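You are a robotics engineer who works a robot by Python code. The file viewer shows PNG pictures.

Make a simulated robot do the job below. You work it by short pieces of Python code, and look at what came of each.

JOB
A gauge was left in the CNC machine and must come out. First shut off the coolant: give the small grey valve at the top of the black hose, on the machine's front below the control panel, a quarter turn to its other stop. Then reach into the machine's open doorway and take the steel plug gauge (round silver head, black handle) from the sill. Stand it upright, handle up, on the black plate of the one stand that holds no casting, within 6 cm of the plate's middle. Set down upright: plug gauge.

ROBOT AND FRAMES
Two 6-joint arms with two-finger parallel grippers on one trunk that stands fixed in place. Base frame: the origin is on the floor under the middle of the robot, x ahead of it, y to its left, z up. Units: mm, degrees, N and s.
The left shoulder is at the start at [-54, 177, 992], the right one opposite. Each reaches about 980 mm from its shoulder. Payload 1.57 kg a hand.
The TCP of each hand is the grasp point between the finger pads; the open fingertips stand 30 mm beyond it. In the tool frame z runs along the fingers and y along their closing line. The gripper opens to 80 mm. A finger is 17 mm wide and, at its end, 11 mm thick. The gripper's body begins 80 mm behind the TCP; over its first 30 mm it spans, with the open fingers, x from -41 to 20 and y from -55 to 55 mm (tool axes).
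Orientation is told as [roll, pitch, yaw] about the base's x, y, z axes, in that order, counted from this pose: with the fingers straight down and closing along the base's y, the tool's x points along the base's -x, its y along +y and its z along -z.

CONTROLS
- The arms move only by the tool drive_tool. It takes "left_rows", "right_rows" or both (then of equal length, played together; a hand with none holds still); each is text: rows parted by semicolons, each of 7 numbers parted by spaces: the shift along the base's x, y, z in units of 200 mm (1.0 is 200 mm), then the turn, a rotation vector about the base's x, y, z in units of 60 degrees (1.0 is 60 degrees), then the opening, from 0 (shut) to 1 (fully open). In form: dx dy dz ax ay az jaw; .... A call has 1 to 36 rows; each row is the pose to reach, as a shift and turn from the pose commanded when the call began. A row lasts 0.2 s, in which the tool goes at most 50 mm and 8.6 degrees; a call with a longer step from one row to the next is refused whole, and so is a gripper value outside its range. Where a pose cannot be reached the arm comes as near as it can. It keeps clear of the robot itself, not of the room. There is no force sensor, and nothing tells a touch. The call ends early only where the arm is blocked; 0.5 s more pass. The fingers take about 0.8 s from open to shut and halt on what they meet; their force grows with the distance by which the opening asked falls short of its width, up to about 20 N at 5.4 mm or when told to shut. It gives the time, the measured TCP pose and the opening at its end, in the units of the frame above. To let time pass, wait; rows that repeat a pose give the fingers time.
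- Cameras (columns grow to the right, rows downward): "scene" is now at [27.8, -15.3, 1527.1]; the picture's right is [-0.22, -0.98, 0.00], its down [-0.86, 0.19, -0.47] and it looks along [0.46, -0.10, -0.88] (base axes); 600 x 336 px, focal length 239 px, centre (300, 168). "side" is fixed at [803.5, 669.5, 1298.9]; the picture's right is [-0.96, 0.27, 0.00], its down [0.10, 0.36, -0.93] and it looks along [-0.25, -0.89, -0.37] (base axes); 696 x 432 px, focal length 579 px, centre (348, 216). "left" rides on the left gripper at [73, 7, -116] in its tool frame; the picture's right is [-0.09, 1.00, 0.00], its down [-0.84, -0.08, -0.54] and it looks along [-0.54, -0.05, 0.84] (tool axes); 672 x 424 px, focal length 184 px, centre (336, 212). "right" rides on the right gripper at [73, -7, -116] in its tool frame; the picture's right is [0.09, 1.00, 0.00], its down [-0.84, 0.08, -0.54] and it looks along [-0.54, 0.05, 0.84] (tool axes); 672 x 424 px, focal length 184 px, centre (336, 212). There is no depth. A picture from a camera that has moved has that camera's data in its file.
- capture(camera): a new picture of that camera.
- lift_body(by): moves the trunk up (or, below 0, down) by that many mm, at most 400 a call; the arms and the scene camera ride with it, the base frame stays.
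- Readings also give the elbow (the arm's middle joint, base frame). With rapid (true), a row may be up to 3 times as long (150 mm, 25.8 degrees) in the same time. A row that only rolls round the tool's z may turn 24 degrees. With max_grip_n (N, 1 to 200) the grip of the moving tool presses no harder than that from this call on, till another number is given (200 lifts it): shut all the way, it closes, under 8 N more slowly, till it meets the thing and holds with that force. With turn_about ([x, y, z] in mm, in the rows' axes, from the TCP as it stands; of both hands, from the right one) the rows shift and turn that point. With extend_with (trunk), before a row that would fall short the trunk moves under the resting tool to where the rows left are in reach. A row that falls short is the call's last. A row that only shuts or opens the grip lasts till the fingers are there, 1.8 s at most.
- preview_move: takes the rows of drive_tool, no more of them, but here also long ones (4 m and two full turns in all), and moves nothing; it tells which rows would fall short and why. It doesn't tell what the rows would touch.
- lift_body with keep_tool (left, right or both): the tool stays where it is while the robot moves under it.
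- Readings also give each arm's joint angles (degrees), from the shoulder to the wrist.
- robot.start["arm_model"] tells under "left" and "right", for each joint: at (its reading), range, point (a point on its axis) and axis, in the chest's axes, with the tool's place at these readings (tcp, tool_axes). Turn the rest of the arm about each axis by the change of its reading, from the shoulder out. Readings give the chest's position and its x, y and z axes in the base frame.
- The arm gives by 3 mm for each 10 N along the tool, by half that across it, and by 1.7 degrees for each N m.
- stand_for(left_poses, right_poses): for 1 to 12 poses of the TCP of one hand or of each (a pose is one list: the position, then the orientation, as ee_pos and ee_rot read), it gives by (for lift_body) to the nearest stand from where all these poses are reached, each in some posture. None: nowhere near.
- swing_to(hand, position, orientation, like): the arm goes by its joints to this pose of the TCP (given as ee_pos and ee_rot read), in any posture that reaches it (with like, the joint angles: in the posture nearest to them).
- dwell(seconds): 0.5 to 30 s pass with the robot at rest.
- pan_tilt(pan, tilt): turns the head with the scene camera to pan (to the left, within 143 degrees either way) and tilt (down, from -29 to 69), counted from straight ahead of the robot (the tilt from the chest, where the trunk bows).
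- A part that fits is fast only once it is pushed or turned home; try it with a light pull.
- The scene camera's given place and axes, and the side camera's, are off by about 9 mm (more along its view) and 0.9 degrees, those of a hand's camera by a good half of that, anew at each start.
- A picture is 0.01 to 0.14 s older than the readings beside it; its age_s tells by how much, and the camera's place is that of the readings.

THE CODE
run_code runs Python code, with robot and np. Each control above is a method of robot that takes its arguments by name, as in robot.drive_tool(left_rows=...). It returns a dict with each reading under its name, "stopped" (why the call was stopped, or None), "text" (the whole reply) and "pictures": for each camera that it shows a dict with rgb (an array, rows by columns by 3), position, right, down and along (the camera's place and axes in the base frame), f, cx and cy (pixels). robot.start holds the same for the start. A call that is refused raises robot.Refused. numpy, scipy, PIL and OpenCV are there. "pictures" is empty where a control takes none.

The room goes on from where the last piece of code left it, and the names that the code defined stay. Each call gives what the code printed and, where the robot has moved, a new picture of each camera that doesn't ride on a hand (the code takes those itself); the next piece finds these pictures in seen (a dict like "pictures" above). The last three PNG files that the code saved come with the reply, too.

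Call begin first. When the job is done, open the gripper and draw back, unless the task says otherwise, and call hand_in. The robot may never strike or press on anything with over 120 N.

Request:
begin()

```text
The code runs in /workdir/runs/start0.
time: 0.0
left_ee_pos: [401.4, 96.9, 1159.3]
left_ee_rot: [0.0, 0.0, 0.0]
left_width: 79.7
left_joint angles: [-11.4, 1.0, 0.0, 70.6, -1.6, 82.0, 11.5]
left_elbow: [1.3, 176.5, 1330.1]
right_ee_pos: [388.0, -264.5, 1149.3]
right_ee_rot: [0.0, 0.0, 0.0]
right_width: 80.1
right_joint angles: [13.1, -1.3, 0.0, 72.9, 1.9, 82.0, -13.2]
right_elbow: [-13.0, -171.6, 1331.3]
trunk travel left (down, up): [-275.0, 53.0]
chest position: [-83.3, -0.1, 997.1]
chest axes: [[0.9899, -0.0002, -0.1418], [0.0002, 1.0, 0.0], [0.1418, 0.0, 0.9899]]
head pan, tilt: [-12.6, 61.8]
at 0 s; pictures: scene, side
```

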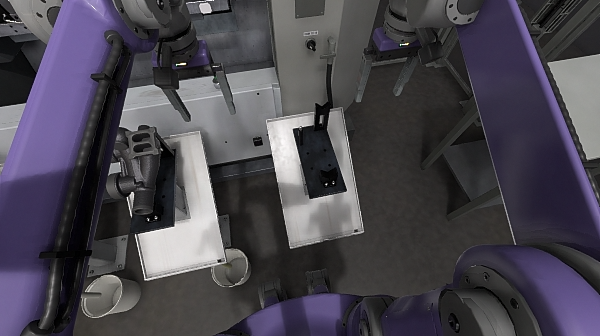

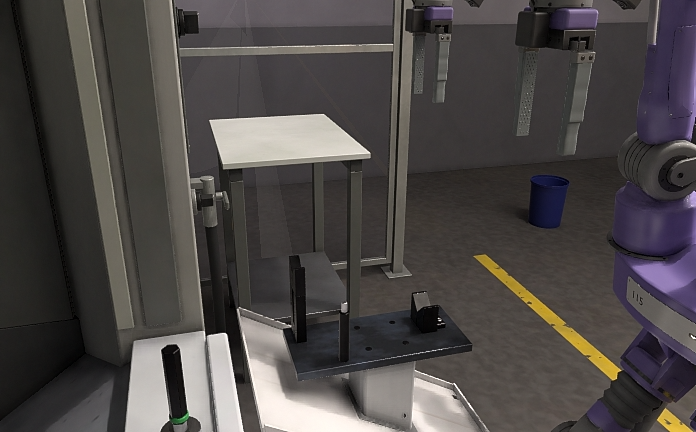

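```python
import numpy as np, json
from PIL import Image
s=robot.start
print(s.keys())
for k,v in s.items():
    if k not in('pictures','text'): print(k,v)
for k,p in s['pictures'].items():
    print(k,{a:b for a,b in p.items() if a!='rgb'})
def save(p,name,scale=2,crop=None):
    im=Image.fromarray(np.asarray(p['rgb']).astype(np.uint8))
    if crop: im=im.crop(crop)
    im=im.resize((int(im.width*scale),int(im.height*scale)),Image.LANCZOS)
    im.save(name)
L=robot.capture(camera='left'); R=robot.capture(camera='right')
print(L['text'])
L0=L['pictures']['left']; R0=R['pictures']['right']
save(L0,'l.png');save(R0,'r.png');save(s['pictures']['scene'],'s.png',2.5)
```

```text
dict_keys(['stopped', 'text', 'time', 'left_ee_pos', 'left_ee_rot', 'left_width', 'left_joint angles', 'left_elbow', 'right_ee_pos', 'right_ee_rot', 'right_width', 'right_joint angles', 'right_elbow', 'trunk travel left (down, up)', 'chest position', 'chest axes', 'head pan, tilt', 'pictures', 'arm_model'])
stopped None
time 0.0
left_ee_pos [401.4, 96.9, 1159.3]
left_ee_rot [0.0, 0.0, 0.0]
left_width 79.7
left_joint angles [-11.4, 1.0, 0.0, 70.6, -1.6, 82.0, 11.5]
left_elbow [1.3, 176.5, 1330.1]
right_ee_pos [388.0, -264.5, 1149.3]
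right_ee_rot [0.0, 0.0, 0.0]
right_width 80.1
right_joint angles [13.1, -1.3, 0.0, 72.9, 1.9, 82.0, -13.2]
right_elbow [-13.0, -171.6, 1331.3]
trunk travel left (down, up) [-275.0, 53.0]
chest position [-83.3, -0.1, 997.1]
chest axes [[0.9899, -0.0002, -0.1418], [0.0002, 1.0, 0.0], [0.1418, 0.0, 0.9899]]
head pan, tilt [-12.6, 61.8]
arm_model {'left': {'at': [-11.39, 1.03, 0.0, 70.56, -1.62, 82.01, 11.49], 'range': [[-129.0, 129.0], [-52.0, 84.0], [0.0, 0.0], [28.0, 167.0], [-164.0, 164.0], [-115.0, 115.0], [-172.0, 172.0]], 'point': [[30.0, 176.6, -161.9], [30.0, 176.6, 0.0], [31.8, 176.2, 102.9], [36.1, 175.3, 343.1], [328.9, 116.3, 448.6], [427.0, 96.6, 448.6], [436.2, 96.6, 384.3]], 'axis': [[0.0, 0.0, 1.0], [0.0, 0.0, 0.0], [0.0, 0.0, 0.0], [0.0, 0.0, 0.0], [-0.9803, 0.1975, 0.0], [0.1974, 0.9799, 0.0283], [-0.1418, 0.0, 0.9899]], 'slides': [False, False, False, False, False, False, False], 'tcp': [458.2, 96.6, 230.8], 'tool_axes': [[-0.9899, 0.0002, -0.1418], [0.0002, 1.0, 0.0001], [0.1418, 0.0, -0.9899]]}, 'right': {'at': [13.11, -1.27, 0.0, 72.94, 1.87, 82.04, -13.23], 'range': [[-129.0, 129.0], [-52.0, 84.0], [0.0, 0.0], [28.0, 167.0], [-164.0, 164.0], [-115.0, 115.0], [-172.0, 172.0]], 'point': [[30.0, -176.6, -161.9], [30.0, -176.6, 0.0], [27.8, -176.0, 102.9], [22.6, -174.8, 343.1], [317.5, -243.5, 436.1], [414.9, -266.2, 436.1], [424.2, -266.2, 371.7]], 'axis': [[0.0, 0.0, -1.0], [0.0, 0.0, 0.0], [0.0, 0.0, 0.0], [0.0, 0.0, 0.0], [0.974, -0.2268, 0.0], [0.2266, 0.9734, 0.0326], [0.1423, 0.0001, -0.9898]], 'slides': [False, False, False, False, False, False, False], 'tcp': [446.2, -266.2, 218.3], 'tool_axes': [[-0.9898, 0.0, -0.1423], [0.0, 1.0, 0.0001], [0.1423, 0.0001, -0.9898]]}}
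scene {'position': array([  27.8,  -15.3, 1527.1]), 'right': array([-0.2176, -0.976 ,  0.    ]), 'down': array([-0.8601,  0.1917, -0.4728]), 'along': array([ 0.4614, -0.1029, -0.8812]), 'f': 239.4, 'cx': 300.0, 'cy': 168.0, 'age_s': 0.028}
right {'position': array([ 316.5, -272.9, 1265.5]), 'right': array([-9.090e-02,  9.959e-01, -1.000e-04]), 'down': array([0.8365, 0.0765, 0.5427]), 'along': array([ 0.5404,  0.0492, -0.8399]), 'f': 184.5, 'cx': 336.0, 'cy': 212.0, 'age_s': 0.043}
left {'position': array([ 328.1,  102.8, 1275.5]), 'right': array([0.0934, 0.9956, 0.0017]), 'down': array([ 0.8366, -0.0794,  0.5421]), 'along': array([ 0.5399, -0.0492, -0.8403]), 'f': 184.5, 'cx': 336.0, 'cy': 212.0, 'age_s': 0.048}
side {'position': array([ 803.5,  669.5, 1298.9]), 'right': array([-0.9618,  0.2738,  0.    ]), 'down': array([ 0.1025,  0.3599, -0.9274]), 'along': array([-0.254 , -0.8919, -0.3742]), 'f': 578.6, 'cx': 348.0, 'cy': 216.0, 'age_s': 0.052}
taken
at 0 s; pictures: l.png, r.png, s.png
```

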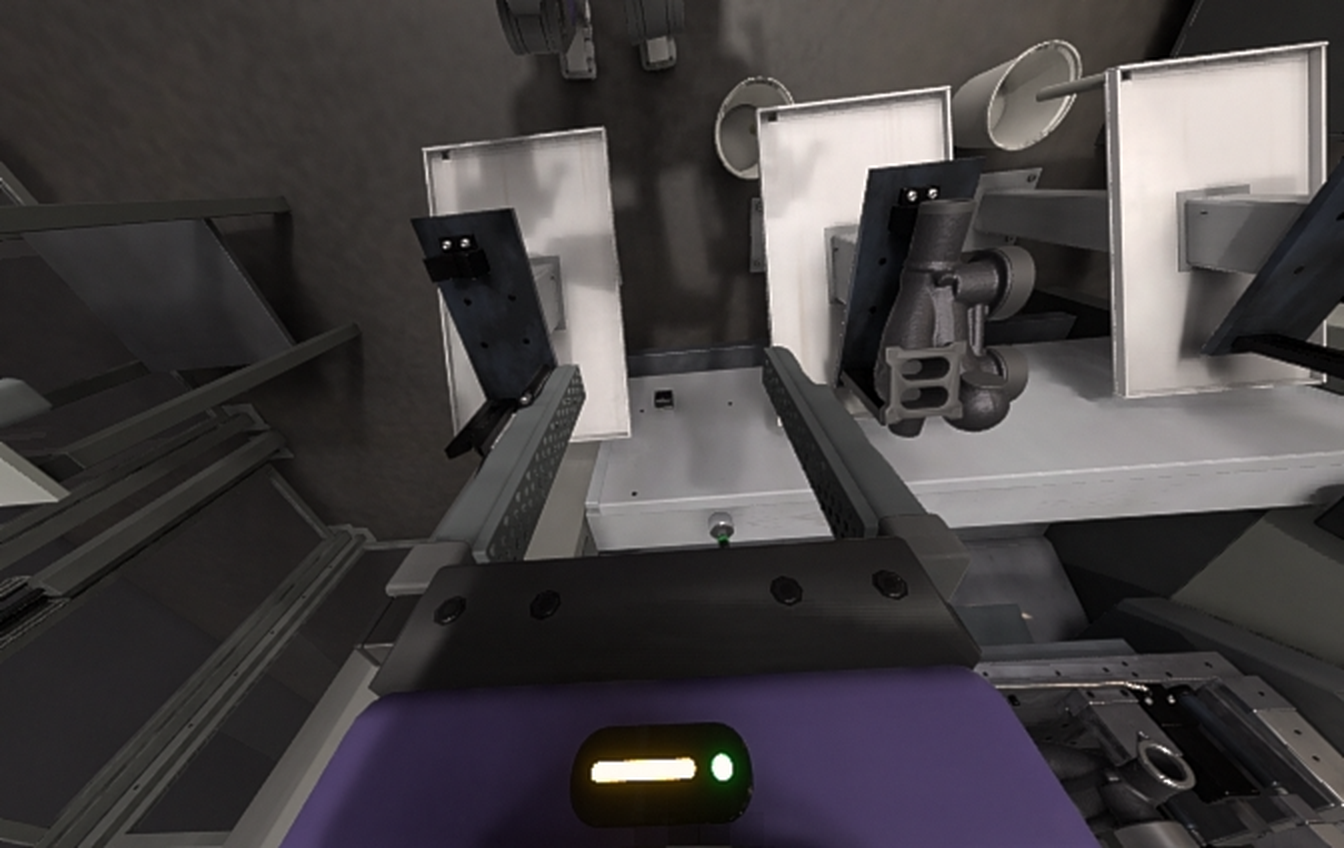

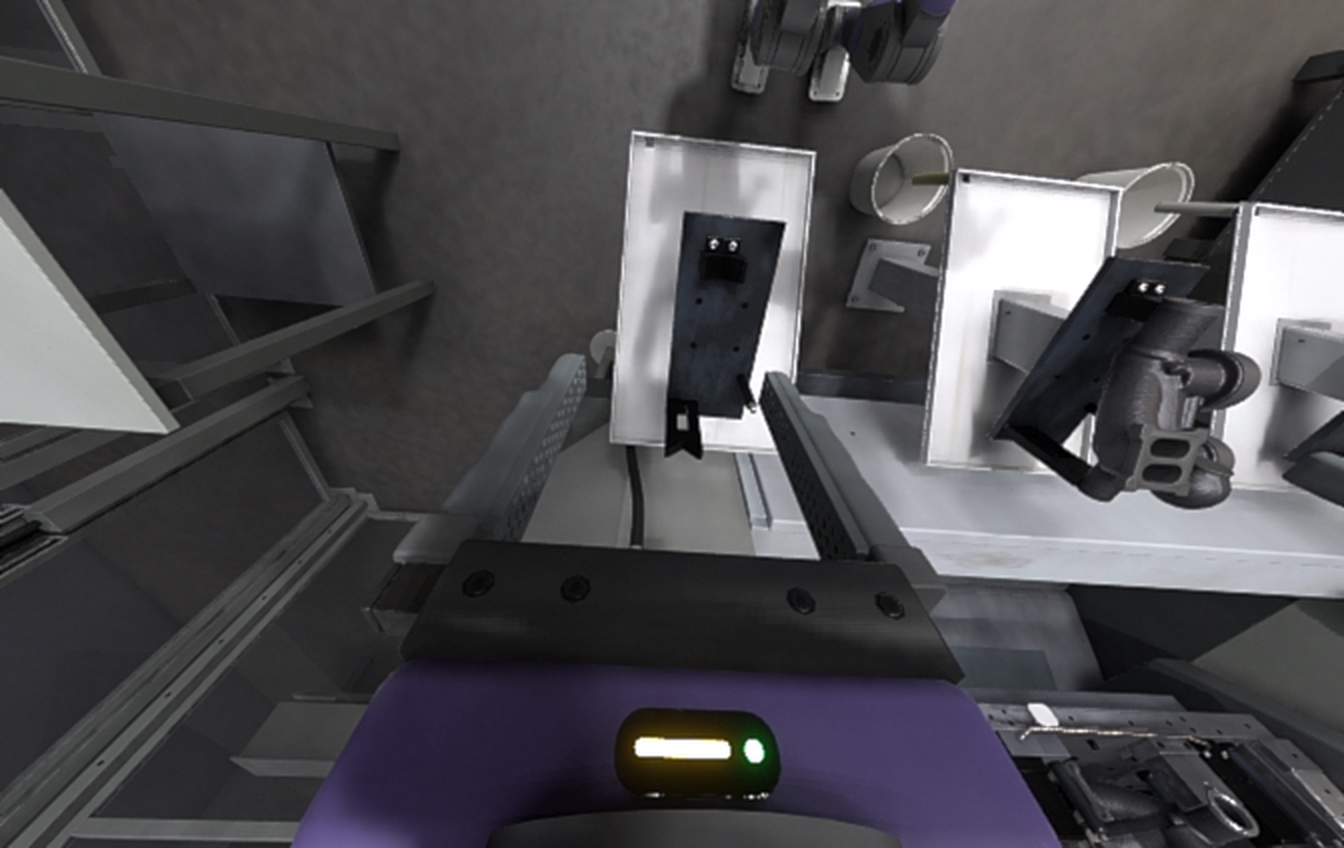

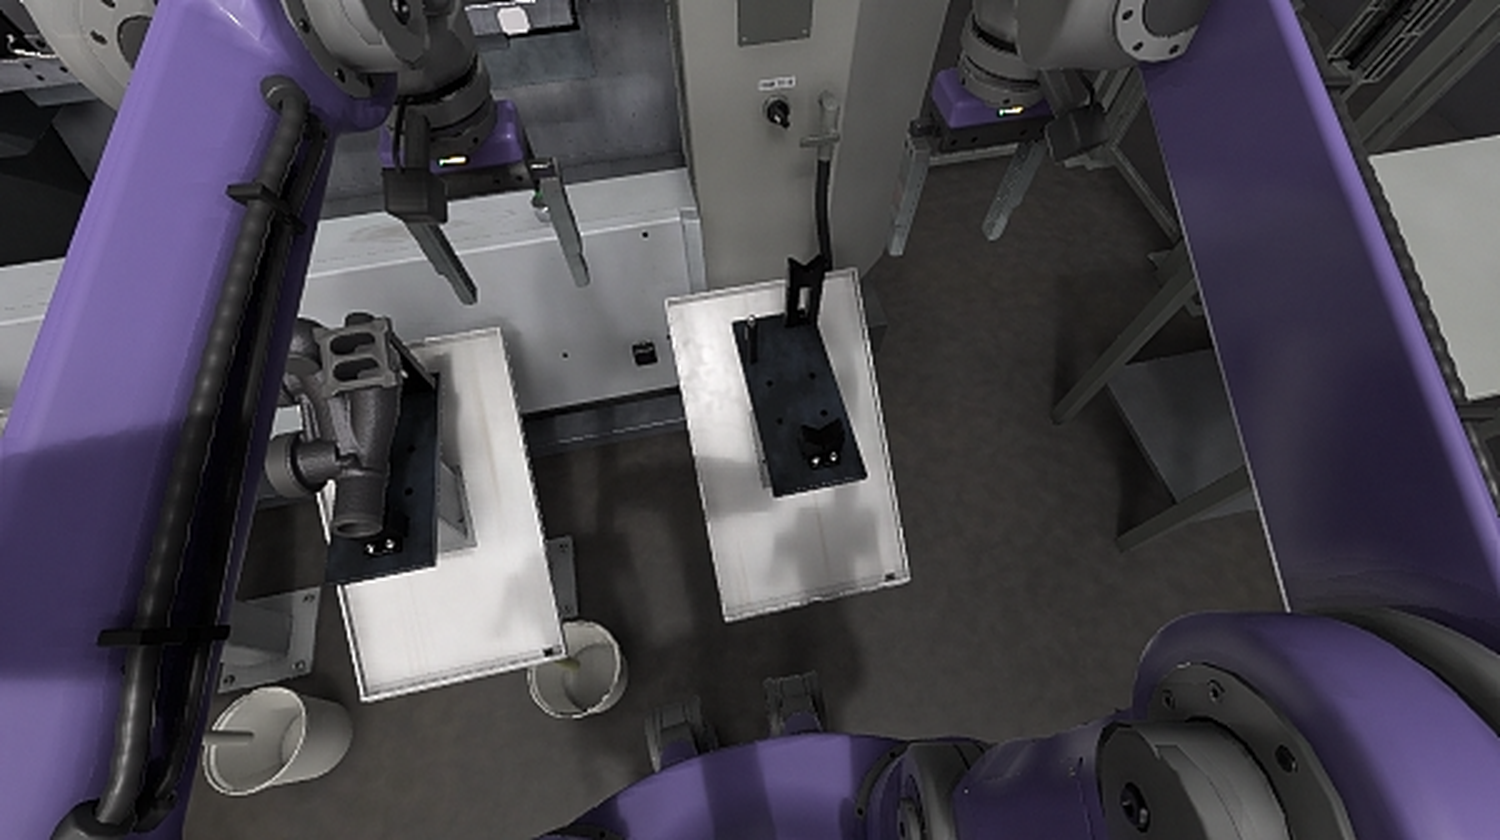

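```python
S0=s['pictures']['scene']; D0=s['pictures']['side']
def ray(p,u,v):
    d=np.array(p['along'])+np.array(p['right'])*(u-p['cx'])/p['f']+np.array(p['down'])*(v-p['cy'])/p['f']
    return np.array(p['position'],float),d/np.linalg.norm(d)
def tri(*obs):
    A=np.zeros((3,3));b=np.zeros(3);rs=[]
    for p,u,v in obs:
        o,d=ray(p,u,v);M=np.eye(3)-np.outer(d,d);A+=M;b+=M@o;rs.append((o,M))
    x=np.linalg.solve(A,b)
    return x.round(1),[round(float(np.linalg.norm(M@(x-o))),1) for o,M in rs]
def proj(p,X):
    d=np.array(X,float)-np.array(p['position']);z=d@p['along']
    return np.array([p['cx']+p['f']*(d@p['right'])/z,p['cy']+p['f']*(d@p['down'])/z]).round(1)
def hit(p,u,v,axis,val):
    o,d=ray(p,u,v);t=(val-o[axis])/d[axis];return (o+t*d).round(1)
from PIL import ImageDraw
def zoom(p,name,box,scale=6,grid=10,gamma=1.0,marks=None):
    a=np.asarray(p['rgb']).astype(float)/255
    a=(a**gamma*255).astype(np.uint8)
    im=Image.fromarray(a).crop(box)
    im=im.resize((int(im.width*scale),int(im.height*scale)),Image.BICUBIC)
    d=ImageDraw.Draw(im)
    if grid:
        for x in range((box[0]//grid+1)*grid,box[2],grid):
            X=(x-box[0])*scale; d.line([X,0,X,8],fill=(255,255,0)); d.text((X+2,8),str(x),fill=(255,255,0))
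        for y in range((box[1]//grid+1)*grid,box[3],grid):
            Y=(y-box[1])*scale; d.line([0,Y,8,Y],fill=(255,255,0)); d.text((10,Y-5),str(y),fill=(255,255,0))
    for m in marks or []:
        X=(m[0]-box[0])*scale;Y=(m[1]-box[1])*scale
        d.line([X-5,Y,X+5,Y],fill=(255,0,0));d.line([X,Y-5,X,Y+5],fill=(255,0,0))
    im.save(name)
zoom(S0,'a.png',(270,10,370,110),9,gamma=0.8)
zoom(D0,'b.png',(160,150,260,250),9,gamma=0.8)
zoom(D0,'c.png',(110,240,490,432),3.5,20,gamma=0.7)
print('valve',tri((S0,331,55),(D0,210,200)))
print('gauge',tri((L0,360.5,262),(D0,180,428),(S0,217,84)))
print('plate corners',tri((S0,310,198),(D0,472,345),(R0,392,111),(L0,256,104.5)),tri((S0,294,129),(D0,298,373),(R0,371,208)),tri((S0,346,191),(R0,342,106),(L0,206,109)))
```

```text
valve (array([ 774.1, -300.1,  946.2]), [3.6, 3.6])
gauge (array([835.8, 141.7, 837.8]), [10.6, 12.0, 5.1])
plate corners (array([ 339.5, -119.7,  687.6]), [4.6, 5.0, 6.3, 5.5]) (array([ 659.7, -122. ,  692.4]), [7.4, 5.3, 8.9]) (array([ 336.1, -257.5,  691.6]), [5.4, 9.3, 4.4])
at 0 s; pictures: a.png, b.png, c.png
```

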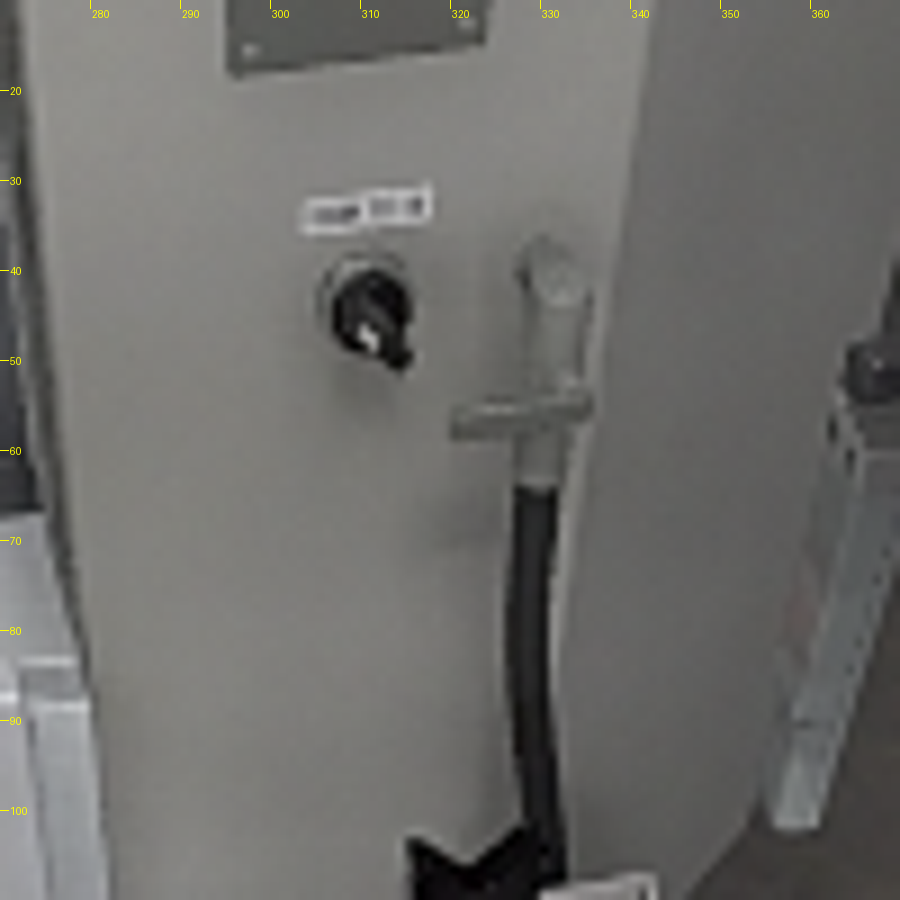

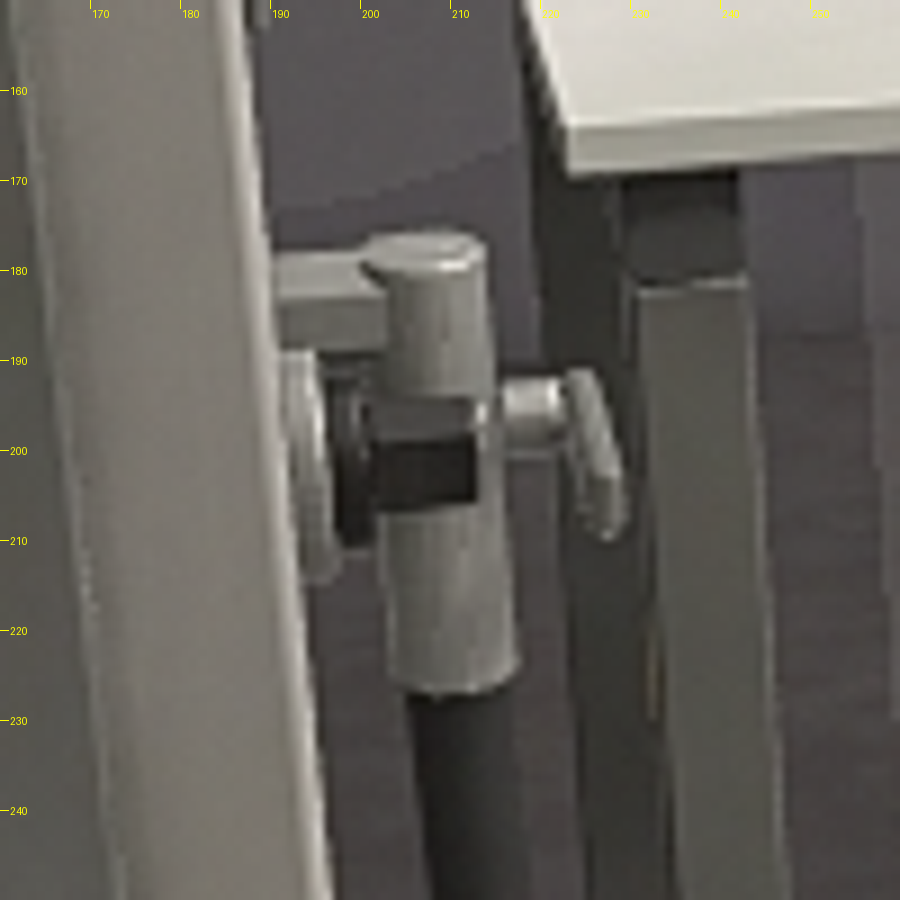

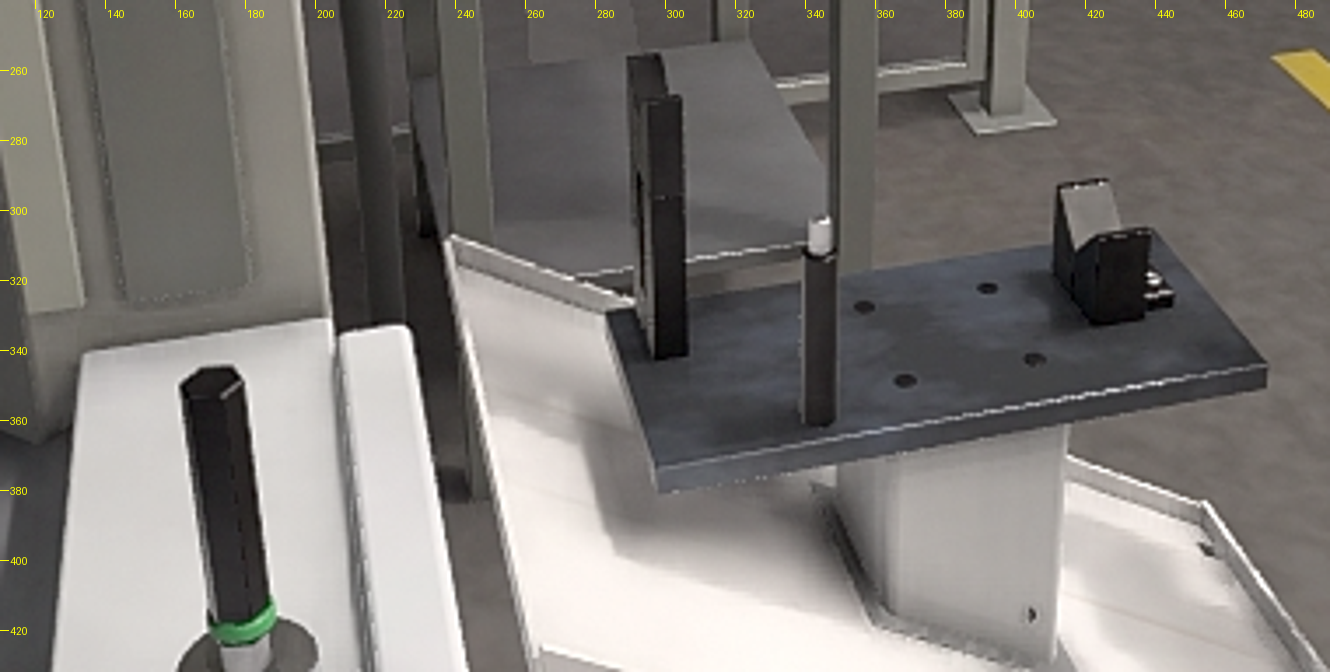

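```python
r=robot.pan_tilt(pan=0,tilt=25)
print(r['text'])
S1=robot.capture(camera='scene')['pictures']['scene']
save(S1,'s.png',2.5)
```

```text
time: 1.4
left_ee_pos: [401.3, 97.0, 1159.3]
left_ee_rot: [0.0, 0.0, 0.0]
left_width: 79.7
left_joint angles: [-11.4, 1.0, 0.0, 70.6, -1.6, 82.0, 11.5]
left_elbow: [1.3, 176.5, 1330.1]
right_ee_pos: [388.1, -264.5, 1149.3]
right_ee_rot: [0.0, 0.0, 0.0]
right_width: 80.1
right_joint angles: [13.1, -1.3, 0.0, 72.9, 1.9, 82.0, -13.2]
right_elbow: [-13.0, -171.6, 1331.3]
trunk travel left (down, up): [-275.0, 53.0]
chest position: [-83.3, -0.1, 997.1]
chest axes: [[0.9899, 0.0, -0.1418], [0.0, 1.0, 0.0], [0.1418, 0.0, 0.9899]]
head pan, tilt: [-0.1, 25.1]
at 1 s; pictures: scene, side, s.png
```

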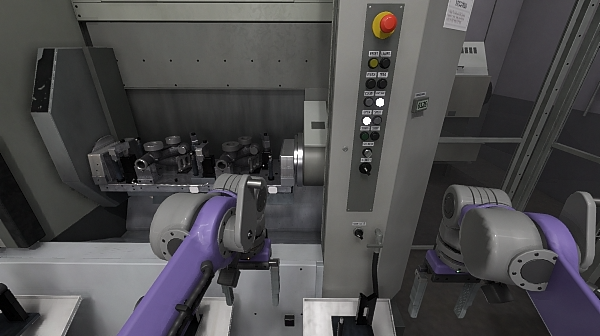

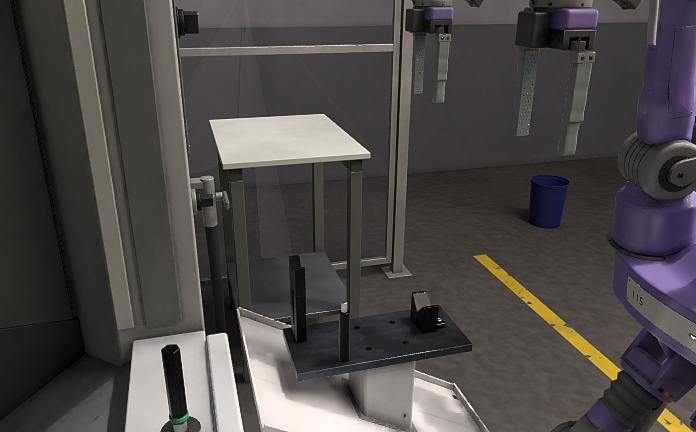

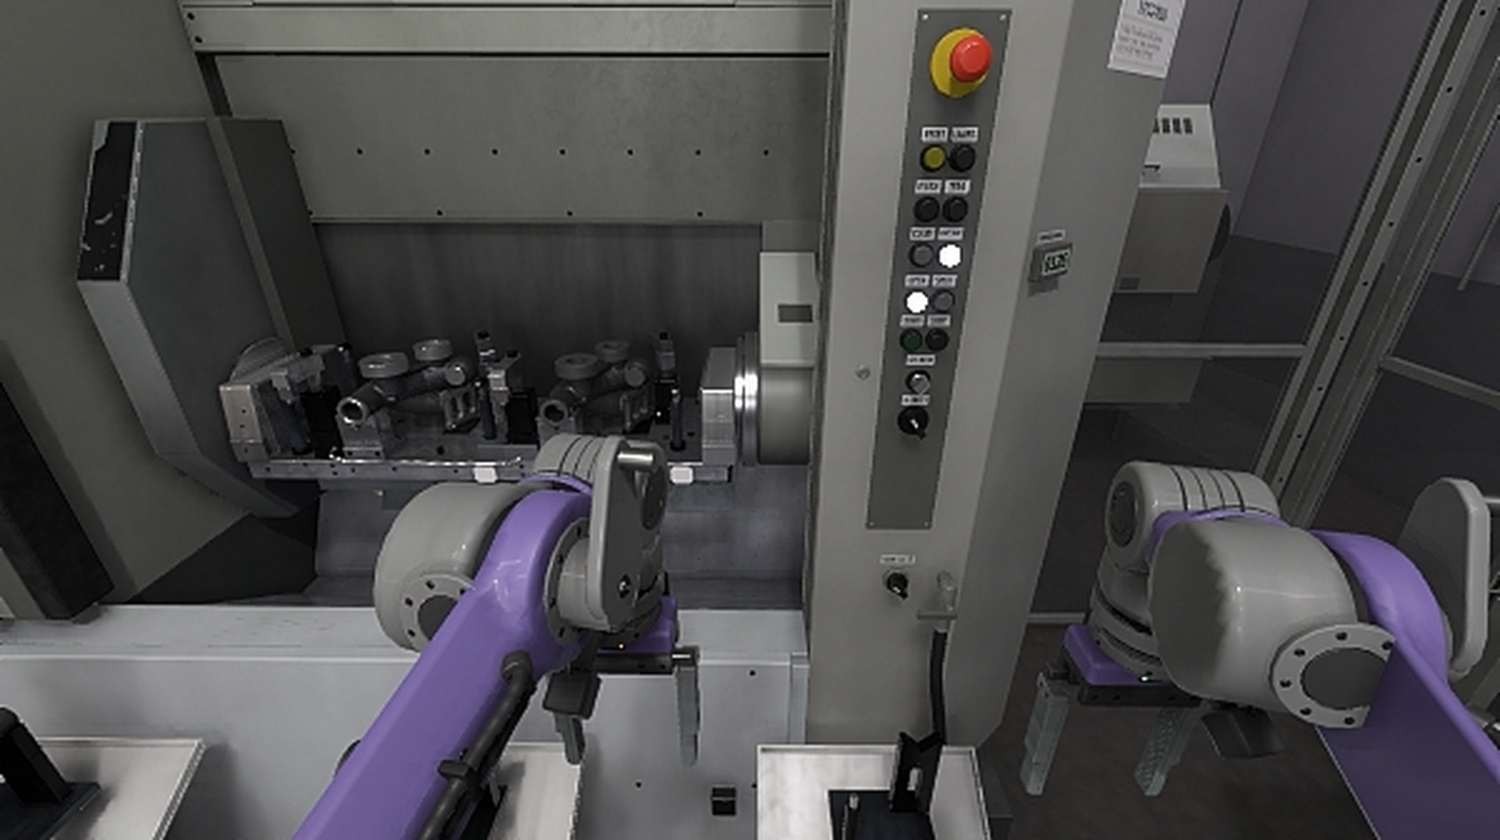

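```python
from scipy.spatial.transform import Rotation as Rot
RB=np.array([[-1,0,0],[0,1,0],[0,0,-1.]])
def Rm(rpy): return Rot.from_euler('xyz',rpy,degrees=True).as_matrix()@RB
def rpy_of(R): return Rot.from_matrix(R@RB.T).as_euler('xyz',degrees=True)
print('lever tip',tri((S0,320.3,57.5),(D0,227.5,207.5)))
print('lever other end',tri((S0,335.5,55),(D0,224,193)))
print('body top',tri((S0,332.3,41),(D0,207.5,177.5)))
print('body bottom',tri((S0,329.5,63),(D0,210.5,224)))
print('switch tip',tri((S0,312.5,47.5),(D0,212.5,200)))
print('V post top',tri((S0,316,103.5),(D0,299,268)),tri((S0,329,102),(D0,293,256)))
print('pin top',tri((S0,300.5,127),(D0,344,302)))
print('gauge top ray', [hit(D0,170.5,349,1,y) for y in (120,140,160)])
print('gauge head ray', [hit(D0,181,426,1,y) for y in (120,140,160)])
state={}
def upd(r):
    for k in r:
        if k not in('pictures','text'): state[k]=r[k]
    return r
def brief(r,h=None):
    upd(r)
    for hh in ([h] if h else ['left','right']):
        print(hh,r[hh+'_ee_pos'],r[hh+'_ee_rot'],'w',r[hh+'_width'],'j',r[hh+'_joint angles'],'elb',r[hh+'_elbow'])
    print('t',r['time'],'stopped',r['stopped'],'trunk',r['trunk travel left (down, up)'],r['chest position'])
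upd(r)
cmd={'left':[np.array(s['left_ee_pos']),Rm(s['left_ee_rot']),1.0],'right':[np.array(s['right_ee_pos']),Rm(s['right_ee_rot']),1.0]}
def mkrows(h,wps,step=30,astep=6):
    p0,R0_,j0=cmd[h]
    rows=[];pp,RR,jj=p0,R0_,j0
    for w in wps:
        p=np.array(w[0],float) if w[0] is not None else pp
        R=RR if w[1] is None else (np.array(w[1]) if np.ndim(w[1])==2 else Rm(w[1]))
        j=w[2] if len(w)>2 and w[2] is not None else jj
        rv=Rot.from_matrix(R@RR.T).as_rotvec()
        n=max(1,int(np.ceil(np.linalg.norm(p-pp)/step)),int(np.ceil(np.degrees(np.linalg.norm(rv))/astep)))
        for i in range(1,n+1):
            t=i/n
            pi=pp+(p-pp)*t;Ri=Rot.from_rotvec(rv*t).as_matrix()@RR
            d=(pi-p0)/200;a=np.degrees(Rot.from_matrix(Ri@R0_.T).as_rotvec())/60
            rows.append(' '.join('%.5f'%x for x in [*d,*a,jj+(j-jj)*t]))
        pp,RR,jj=p,R,j
    return rows,[pp,RR,jj]
def prev(h,wps,step=45,astep=8):
    rows,_=mkrows(h,wps,step,astep)
    r=robot.preview_move(**{h+'_rows':';'.join(rows)})
    print(len(rows),r['text'])
def go(h,wps,step=30,astep=6,**kw):
    rows,end=mkrows(h,wps,step,astep)
    assert len(rows)<=36,len(rows)
    r=robot.drive_tool(**{h+'_rows':';'.join(rows)},**kw)
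    brief(r,h)
    err=np.linalg.norm(np.array(r[h+'_ee_pos'])-end[0])
    aerr=np.degrees(Rot.from_matrix(Rm(r[h+'_ee_rot'])@end[1].T).magnitude())
    print('err mm %.1f deg %.1f'%(err,aerr))
    if r['stopped'] or err>6:
        print(r['text'])
        cmd[h]=[np.array(r[h+'_ee_pos']),Rm(r[h+'_ee_rot']),end[2]]
    else: cmd[h]=end
    return r
prev('right',[([640,-300,1000],[0,-57,0])])
for rp in ([0,-90,0],):
  for roll in (0,45,90,135,180,-45,-90,-135):
    R=Rot.from_euler('x',roll,degrees=True).as_matrix()@Rm(rp)
    print(roll,robot.stand_for(right_poses=[[745,-300,950,*rpy_of(R)]])['text'])
```

```text
lever tip (array([ 751.5, -251.1,  953.1]), [2.3, 2.3])
lever other end (array([ 750.9, -308.1,  957.2]), [0.1, 0.1])
body top (array([ 777.6, -299. ,  992.7]), [2.0, 2.0])
body bottom (array([ 778.8, -299.6,  904.4]), [0.5, 0.5])
switch tip (array([ 775.8, -226.9,  978.4]), [3.2, 3.2])
V post top (array([ 641.4, -213.5,  842.9]), [1.9, 1.9]) (array([ 641.3, -265.2,  840.8]), [0.8, 0.8])
pin top (array([ 578.7, -140.6,  804.1]), [1.3, 1.3])
gauge top ray [array([843.3, 120. , 937.5]), array([841.8, 140. , 950.7]), array([840.4, 160. , 963.8])]
gauge head ray [array([843.3, 120. , 834.1]), array([841.8, 140. , 851. ]), array([840.4, 160. , 867.9])]
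8 every row is in reach
solution.py:74: UserWarning: Gimbal lock detected. Setting third angle to zero since it is not possible to uniquely determine all angles.
0 by: 0.0
45 by: 0.0
90 by: 0.0
135 by: 0.0
180 by: 0.0
-45 by: 0.0
-90 by: 0.0
-135 by: 0.0
at 1 s; pictures: scene, side
```

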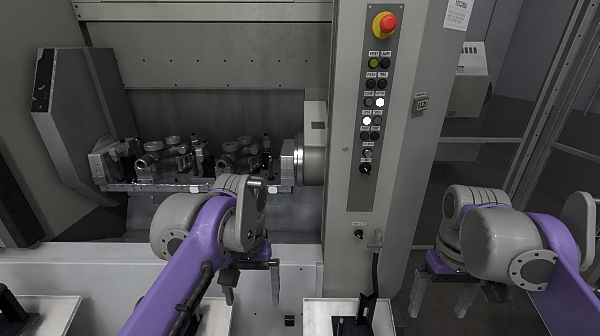

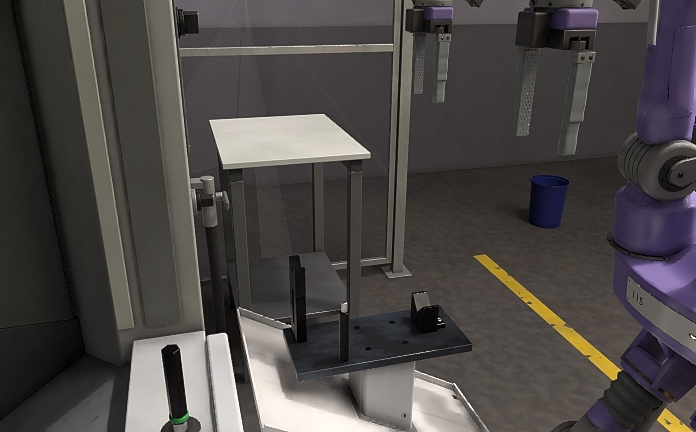

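```python
import warnings; warnings.filterwarnings('ignore')
r=go('right',[([620,-300,1000],[0,-57,0])],step=25,astep=5)
R1=robot.capture(camera='right')['pictures']['right']
save(R1,'r.png',2)
print(proj(R1,[751,-299,956]))
```

```text
right [621.2, -302.0, 998.6] [0.3, -57.2, -0.1] w 80.1 j [15.1, 16.6, 0.0, 115.2, 30.0, 28.8, -33.2] elb [85.2, -201.5, 1306.8]
t 4.4 stopped None trunk [-275.0, 53.0] [-83.6, -0.0, 997.0]
err mm 2.7 deg 0.3
[336.5 182. ]
at 4 s; pictures: scene, side, r.png
```

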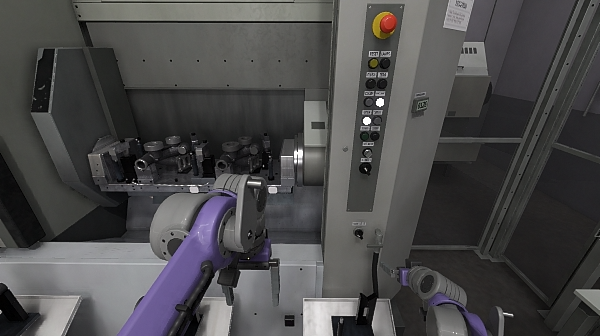

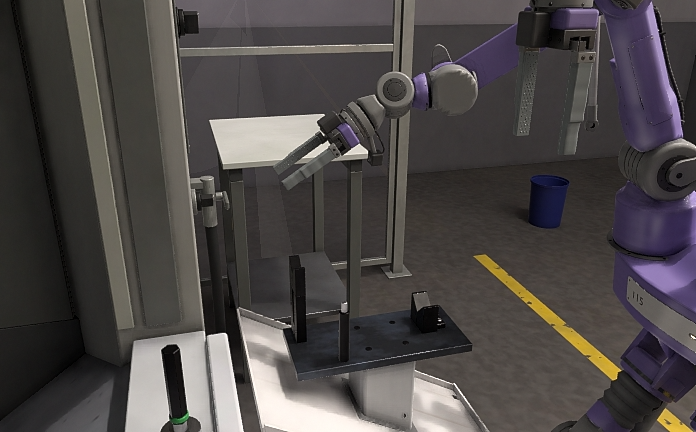

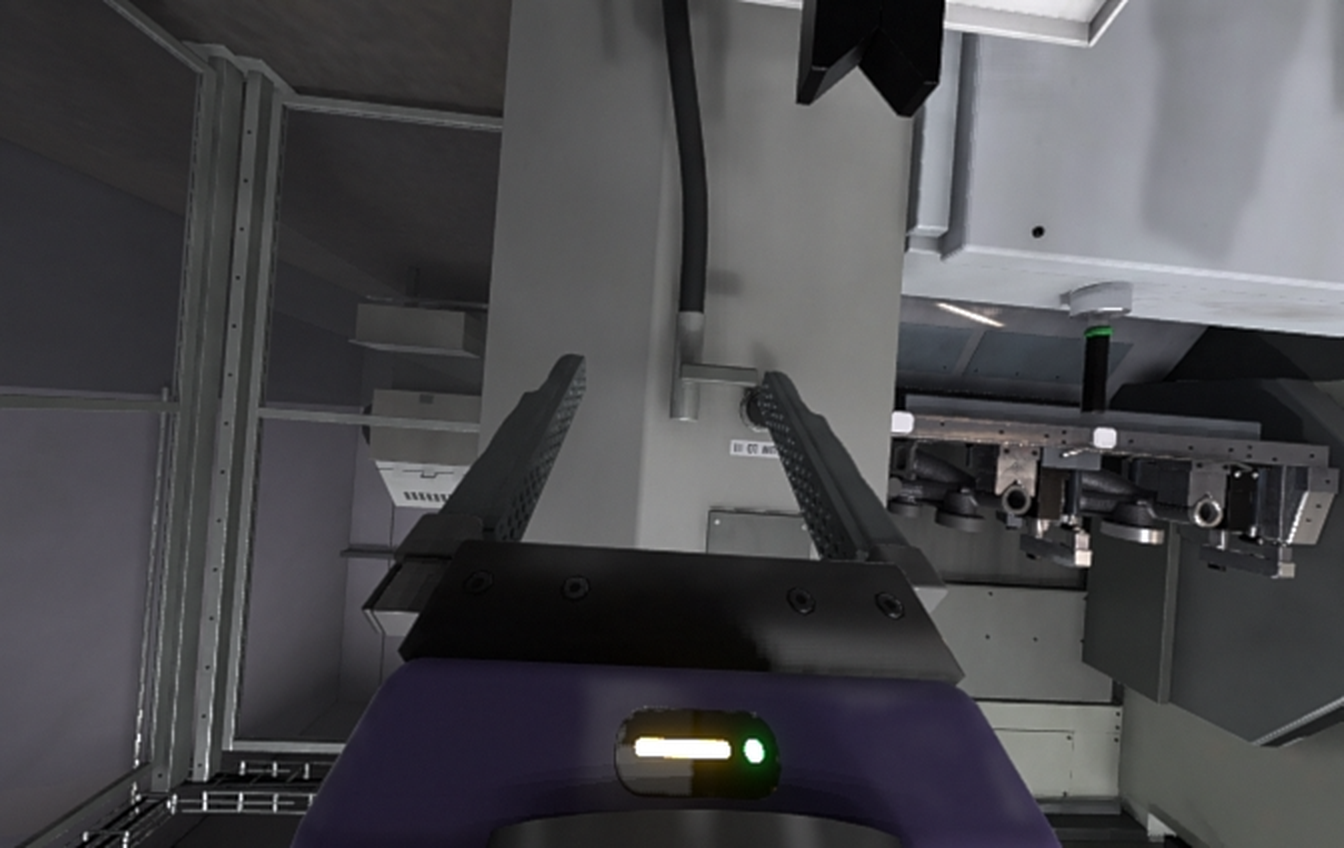

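```python
views=[]
def cap(cam):
    r=robot.capture(camera=cam); p=r['pictures'][cam]
    if cam in('left','right'):
        p['tcp']=np.array(state[cam+'_ee_pos']);p['R']=Rm(state[cam+'_ee_rot'])
    return p
R1['tcp']=np.array(state['right_ee_pos']);R1['R']=Rm(state['right_ee_rot'])
go('right',[([685,-280,1005],[0,-57,0])],step=20)
R2=cap('right');D2=cap('side');S2=cap('scene')
zoom(R2,'a.png',(270,110,410,220),9)
go('right',[([685,-340,1005],[0,-57,0])],step=20)
R3=cap('right')
zoom(R3,'b.png',(320,110,460,220),9)
print(R2['position'],R3['position'])
```

```text
right [685.9, -281.5, 1005.1] [0.2, -57.2, 0.0] w 80.1 j [11.3, 24.4, 0.0, 109.1, 23.4, 27.2, -25.9] elb [124.3, -203.1, 1280.9]
t 5.7 stopped None trunk [-275.0, 53.0] [-83.3, -0.1, 997.1]
err mm 1.8 deg 0.3
right [685.5, -342.5, 1005.2] [0.5, -57.1, -0.1] w 80.1 j [17.4, 26.8, 0.0, 107.8, 33.4, 30.1, -37.1] elb [136.0, -224.5, 1273.9]
t 6.7 stopped None trunk [-275.0, 53.0] [-83.3, -0.4, 997.1]
err mm 2.6 deg 0.4
[ 549.  -289.2 1004. ] [ 550.6 -350.6 1005.8]
at 7 s; pictures: scene, side, a.png, b.png
```

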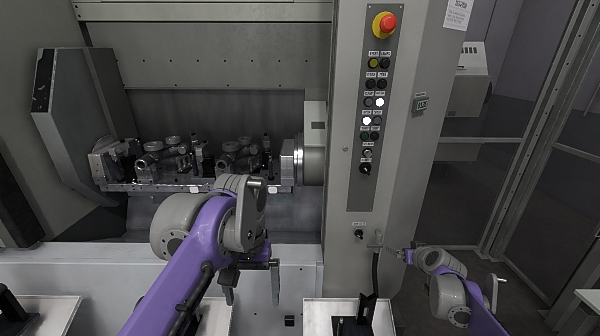

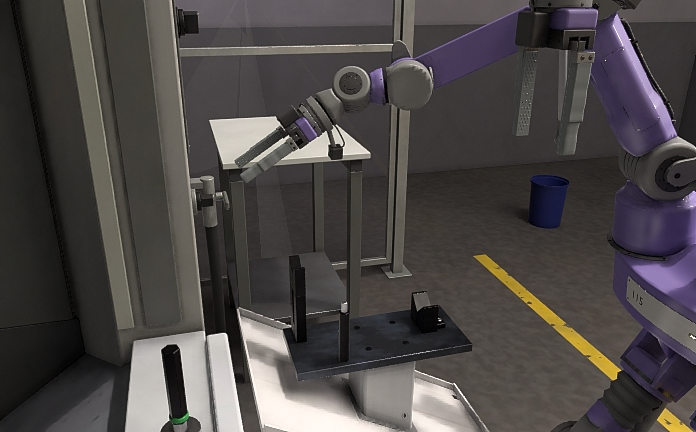

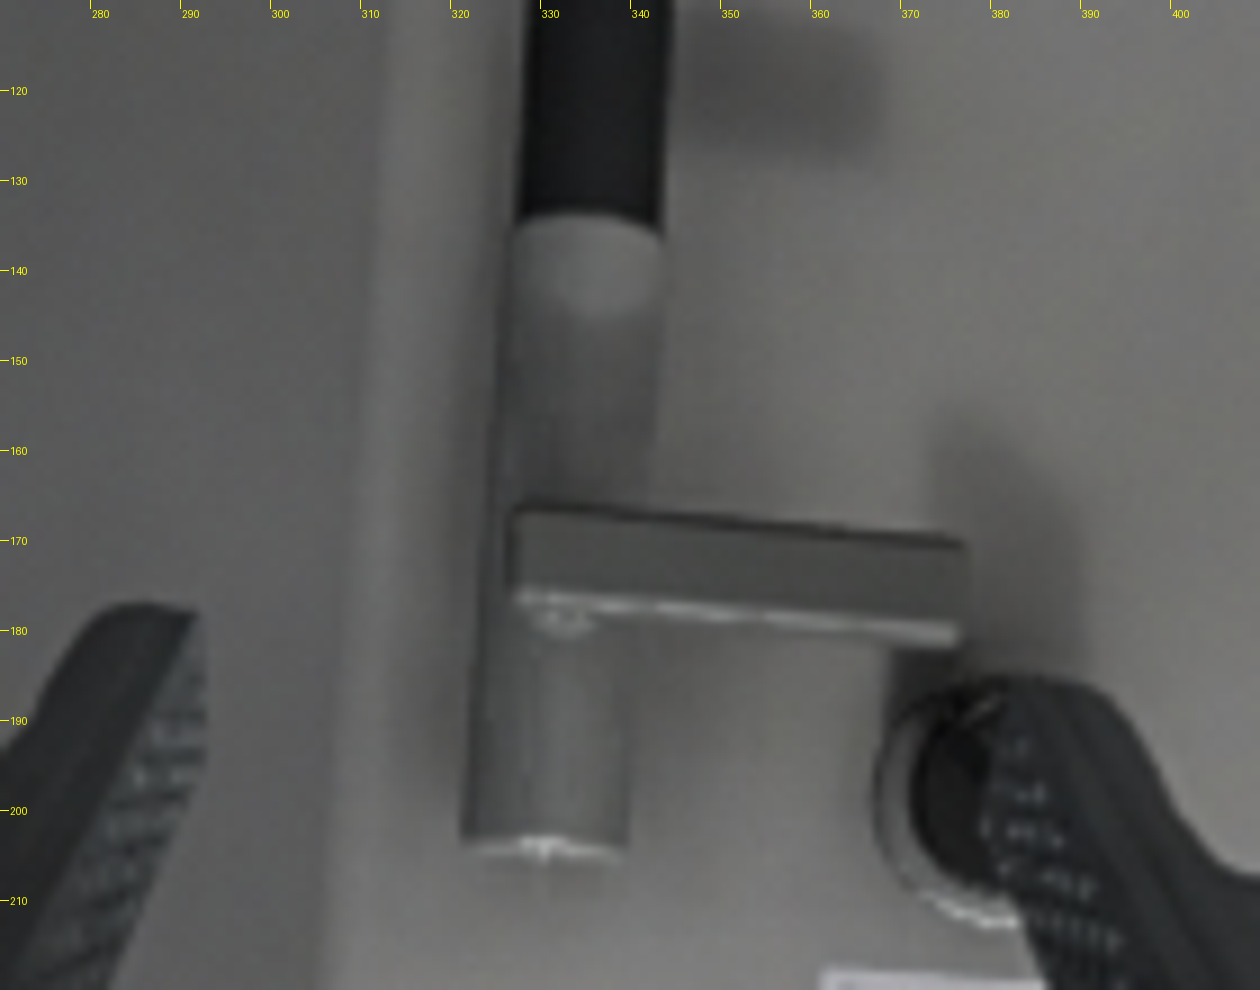

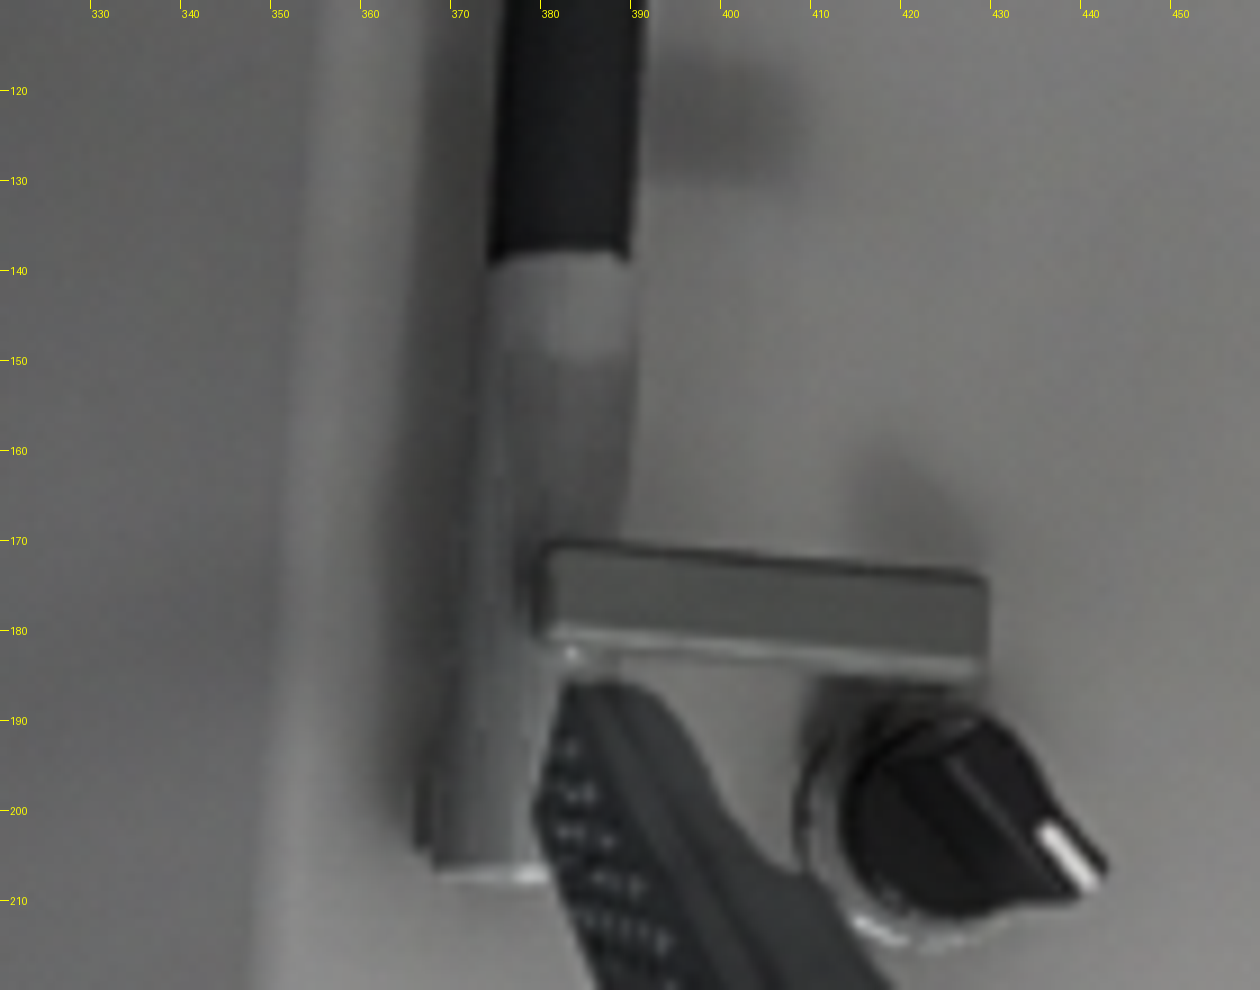

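```python
zoom(R1,'c.png',(300,130,410,220),11)
for nm,a,b in [('short low',(326.7,166.3),(380.3,169.9)),('short up',(327,176.3),(380.7,180.2)),('tip low',(377,170.2),(429.7,174.0)),('tip up',(376.5,180),(429,184)),('stem',(332.3,179),(383.5,183))]:
    print(nm,tri((R2,*a),(R3,*b)))
def t2w(p,v): return p['tcp']+p['R']@np.array(v,float)
for v in ([8.5,40,30],[8.5,-40,30],[0,40,30],[0,-40,30],[-8.5,40,30],[-8.5,-40,30]):
    print(v,proj(R2,t2w(R2,v)),proj(R3,t2w(R3,v)),proj(D2,t2w(R2,v)))
zoom(D2,'a.png',(190,120,310,230),9,marks=[proj(D2,t2w(R2,v)) for v in ([8.5,40,30],[8.5,-40,30],[-8.5,40,30],[-8.5,-40,30],[8.5,51,30],[-8.5,51,30])])
zoom(S2,'b.png',(345,215,455,290),10,marks=[proj(S2,t2w(R2,v)) for v in ([8.5,40,30],[8.5,-40,30],[-8.5,40,30],[-8.5,-40,30],[8.5,51,30],[-8.5,51,30])])
```

```text
short low (array([ 757.2, -292.5,  953.3]), [0.5, 0.5])
short up (array([ 756.8, -291.4,  964.8]), [0.7, 0.7])
tip low (array([ 755.6, -235.5,  953.3]), [0.7, 0.7])
tip up (array([ 756.4, -235. ,  964.5]), [0.9, 0.9])
stem (array([ 766.3, -285. ,  965.8]), [0.9, 0.9])
[8.5, 40, 30] [383.3 190.4] [384.5 188.1] [253.6 189.6]
[8.5, -40, 30] [290.2 182.6] [290.1 180.1] [247.7 175.3]
[0, 40, 30] [381.1 199. ] [382.2 196.8] [250.5 185.7]
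[0, -40, 30] [290.6 191.6] [290.6 189.3] [244.8 171.6]
[-8.5, 40, 30] [379.  207.2] [380.1 205.1] [247.4 181.8]
[-8.5, -40, 30] [291.  200.1] [291. 198.] [241.9 168. ]
at 7 s; pictures: c.png, a.png, b.png
```

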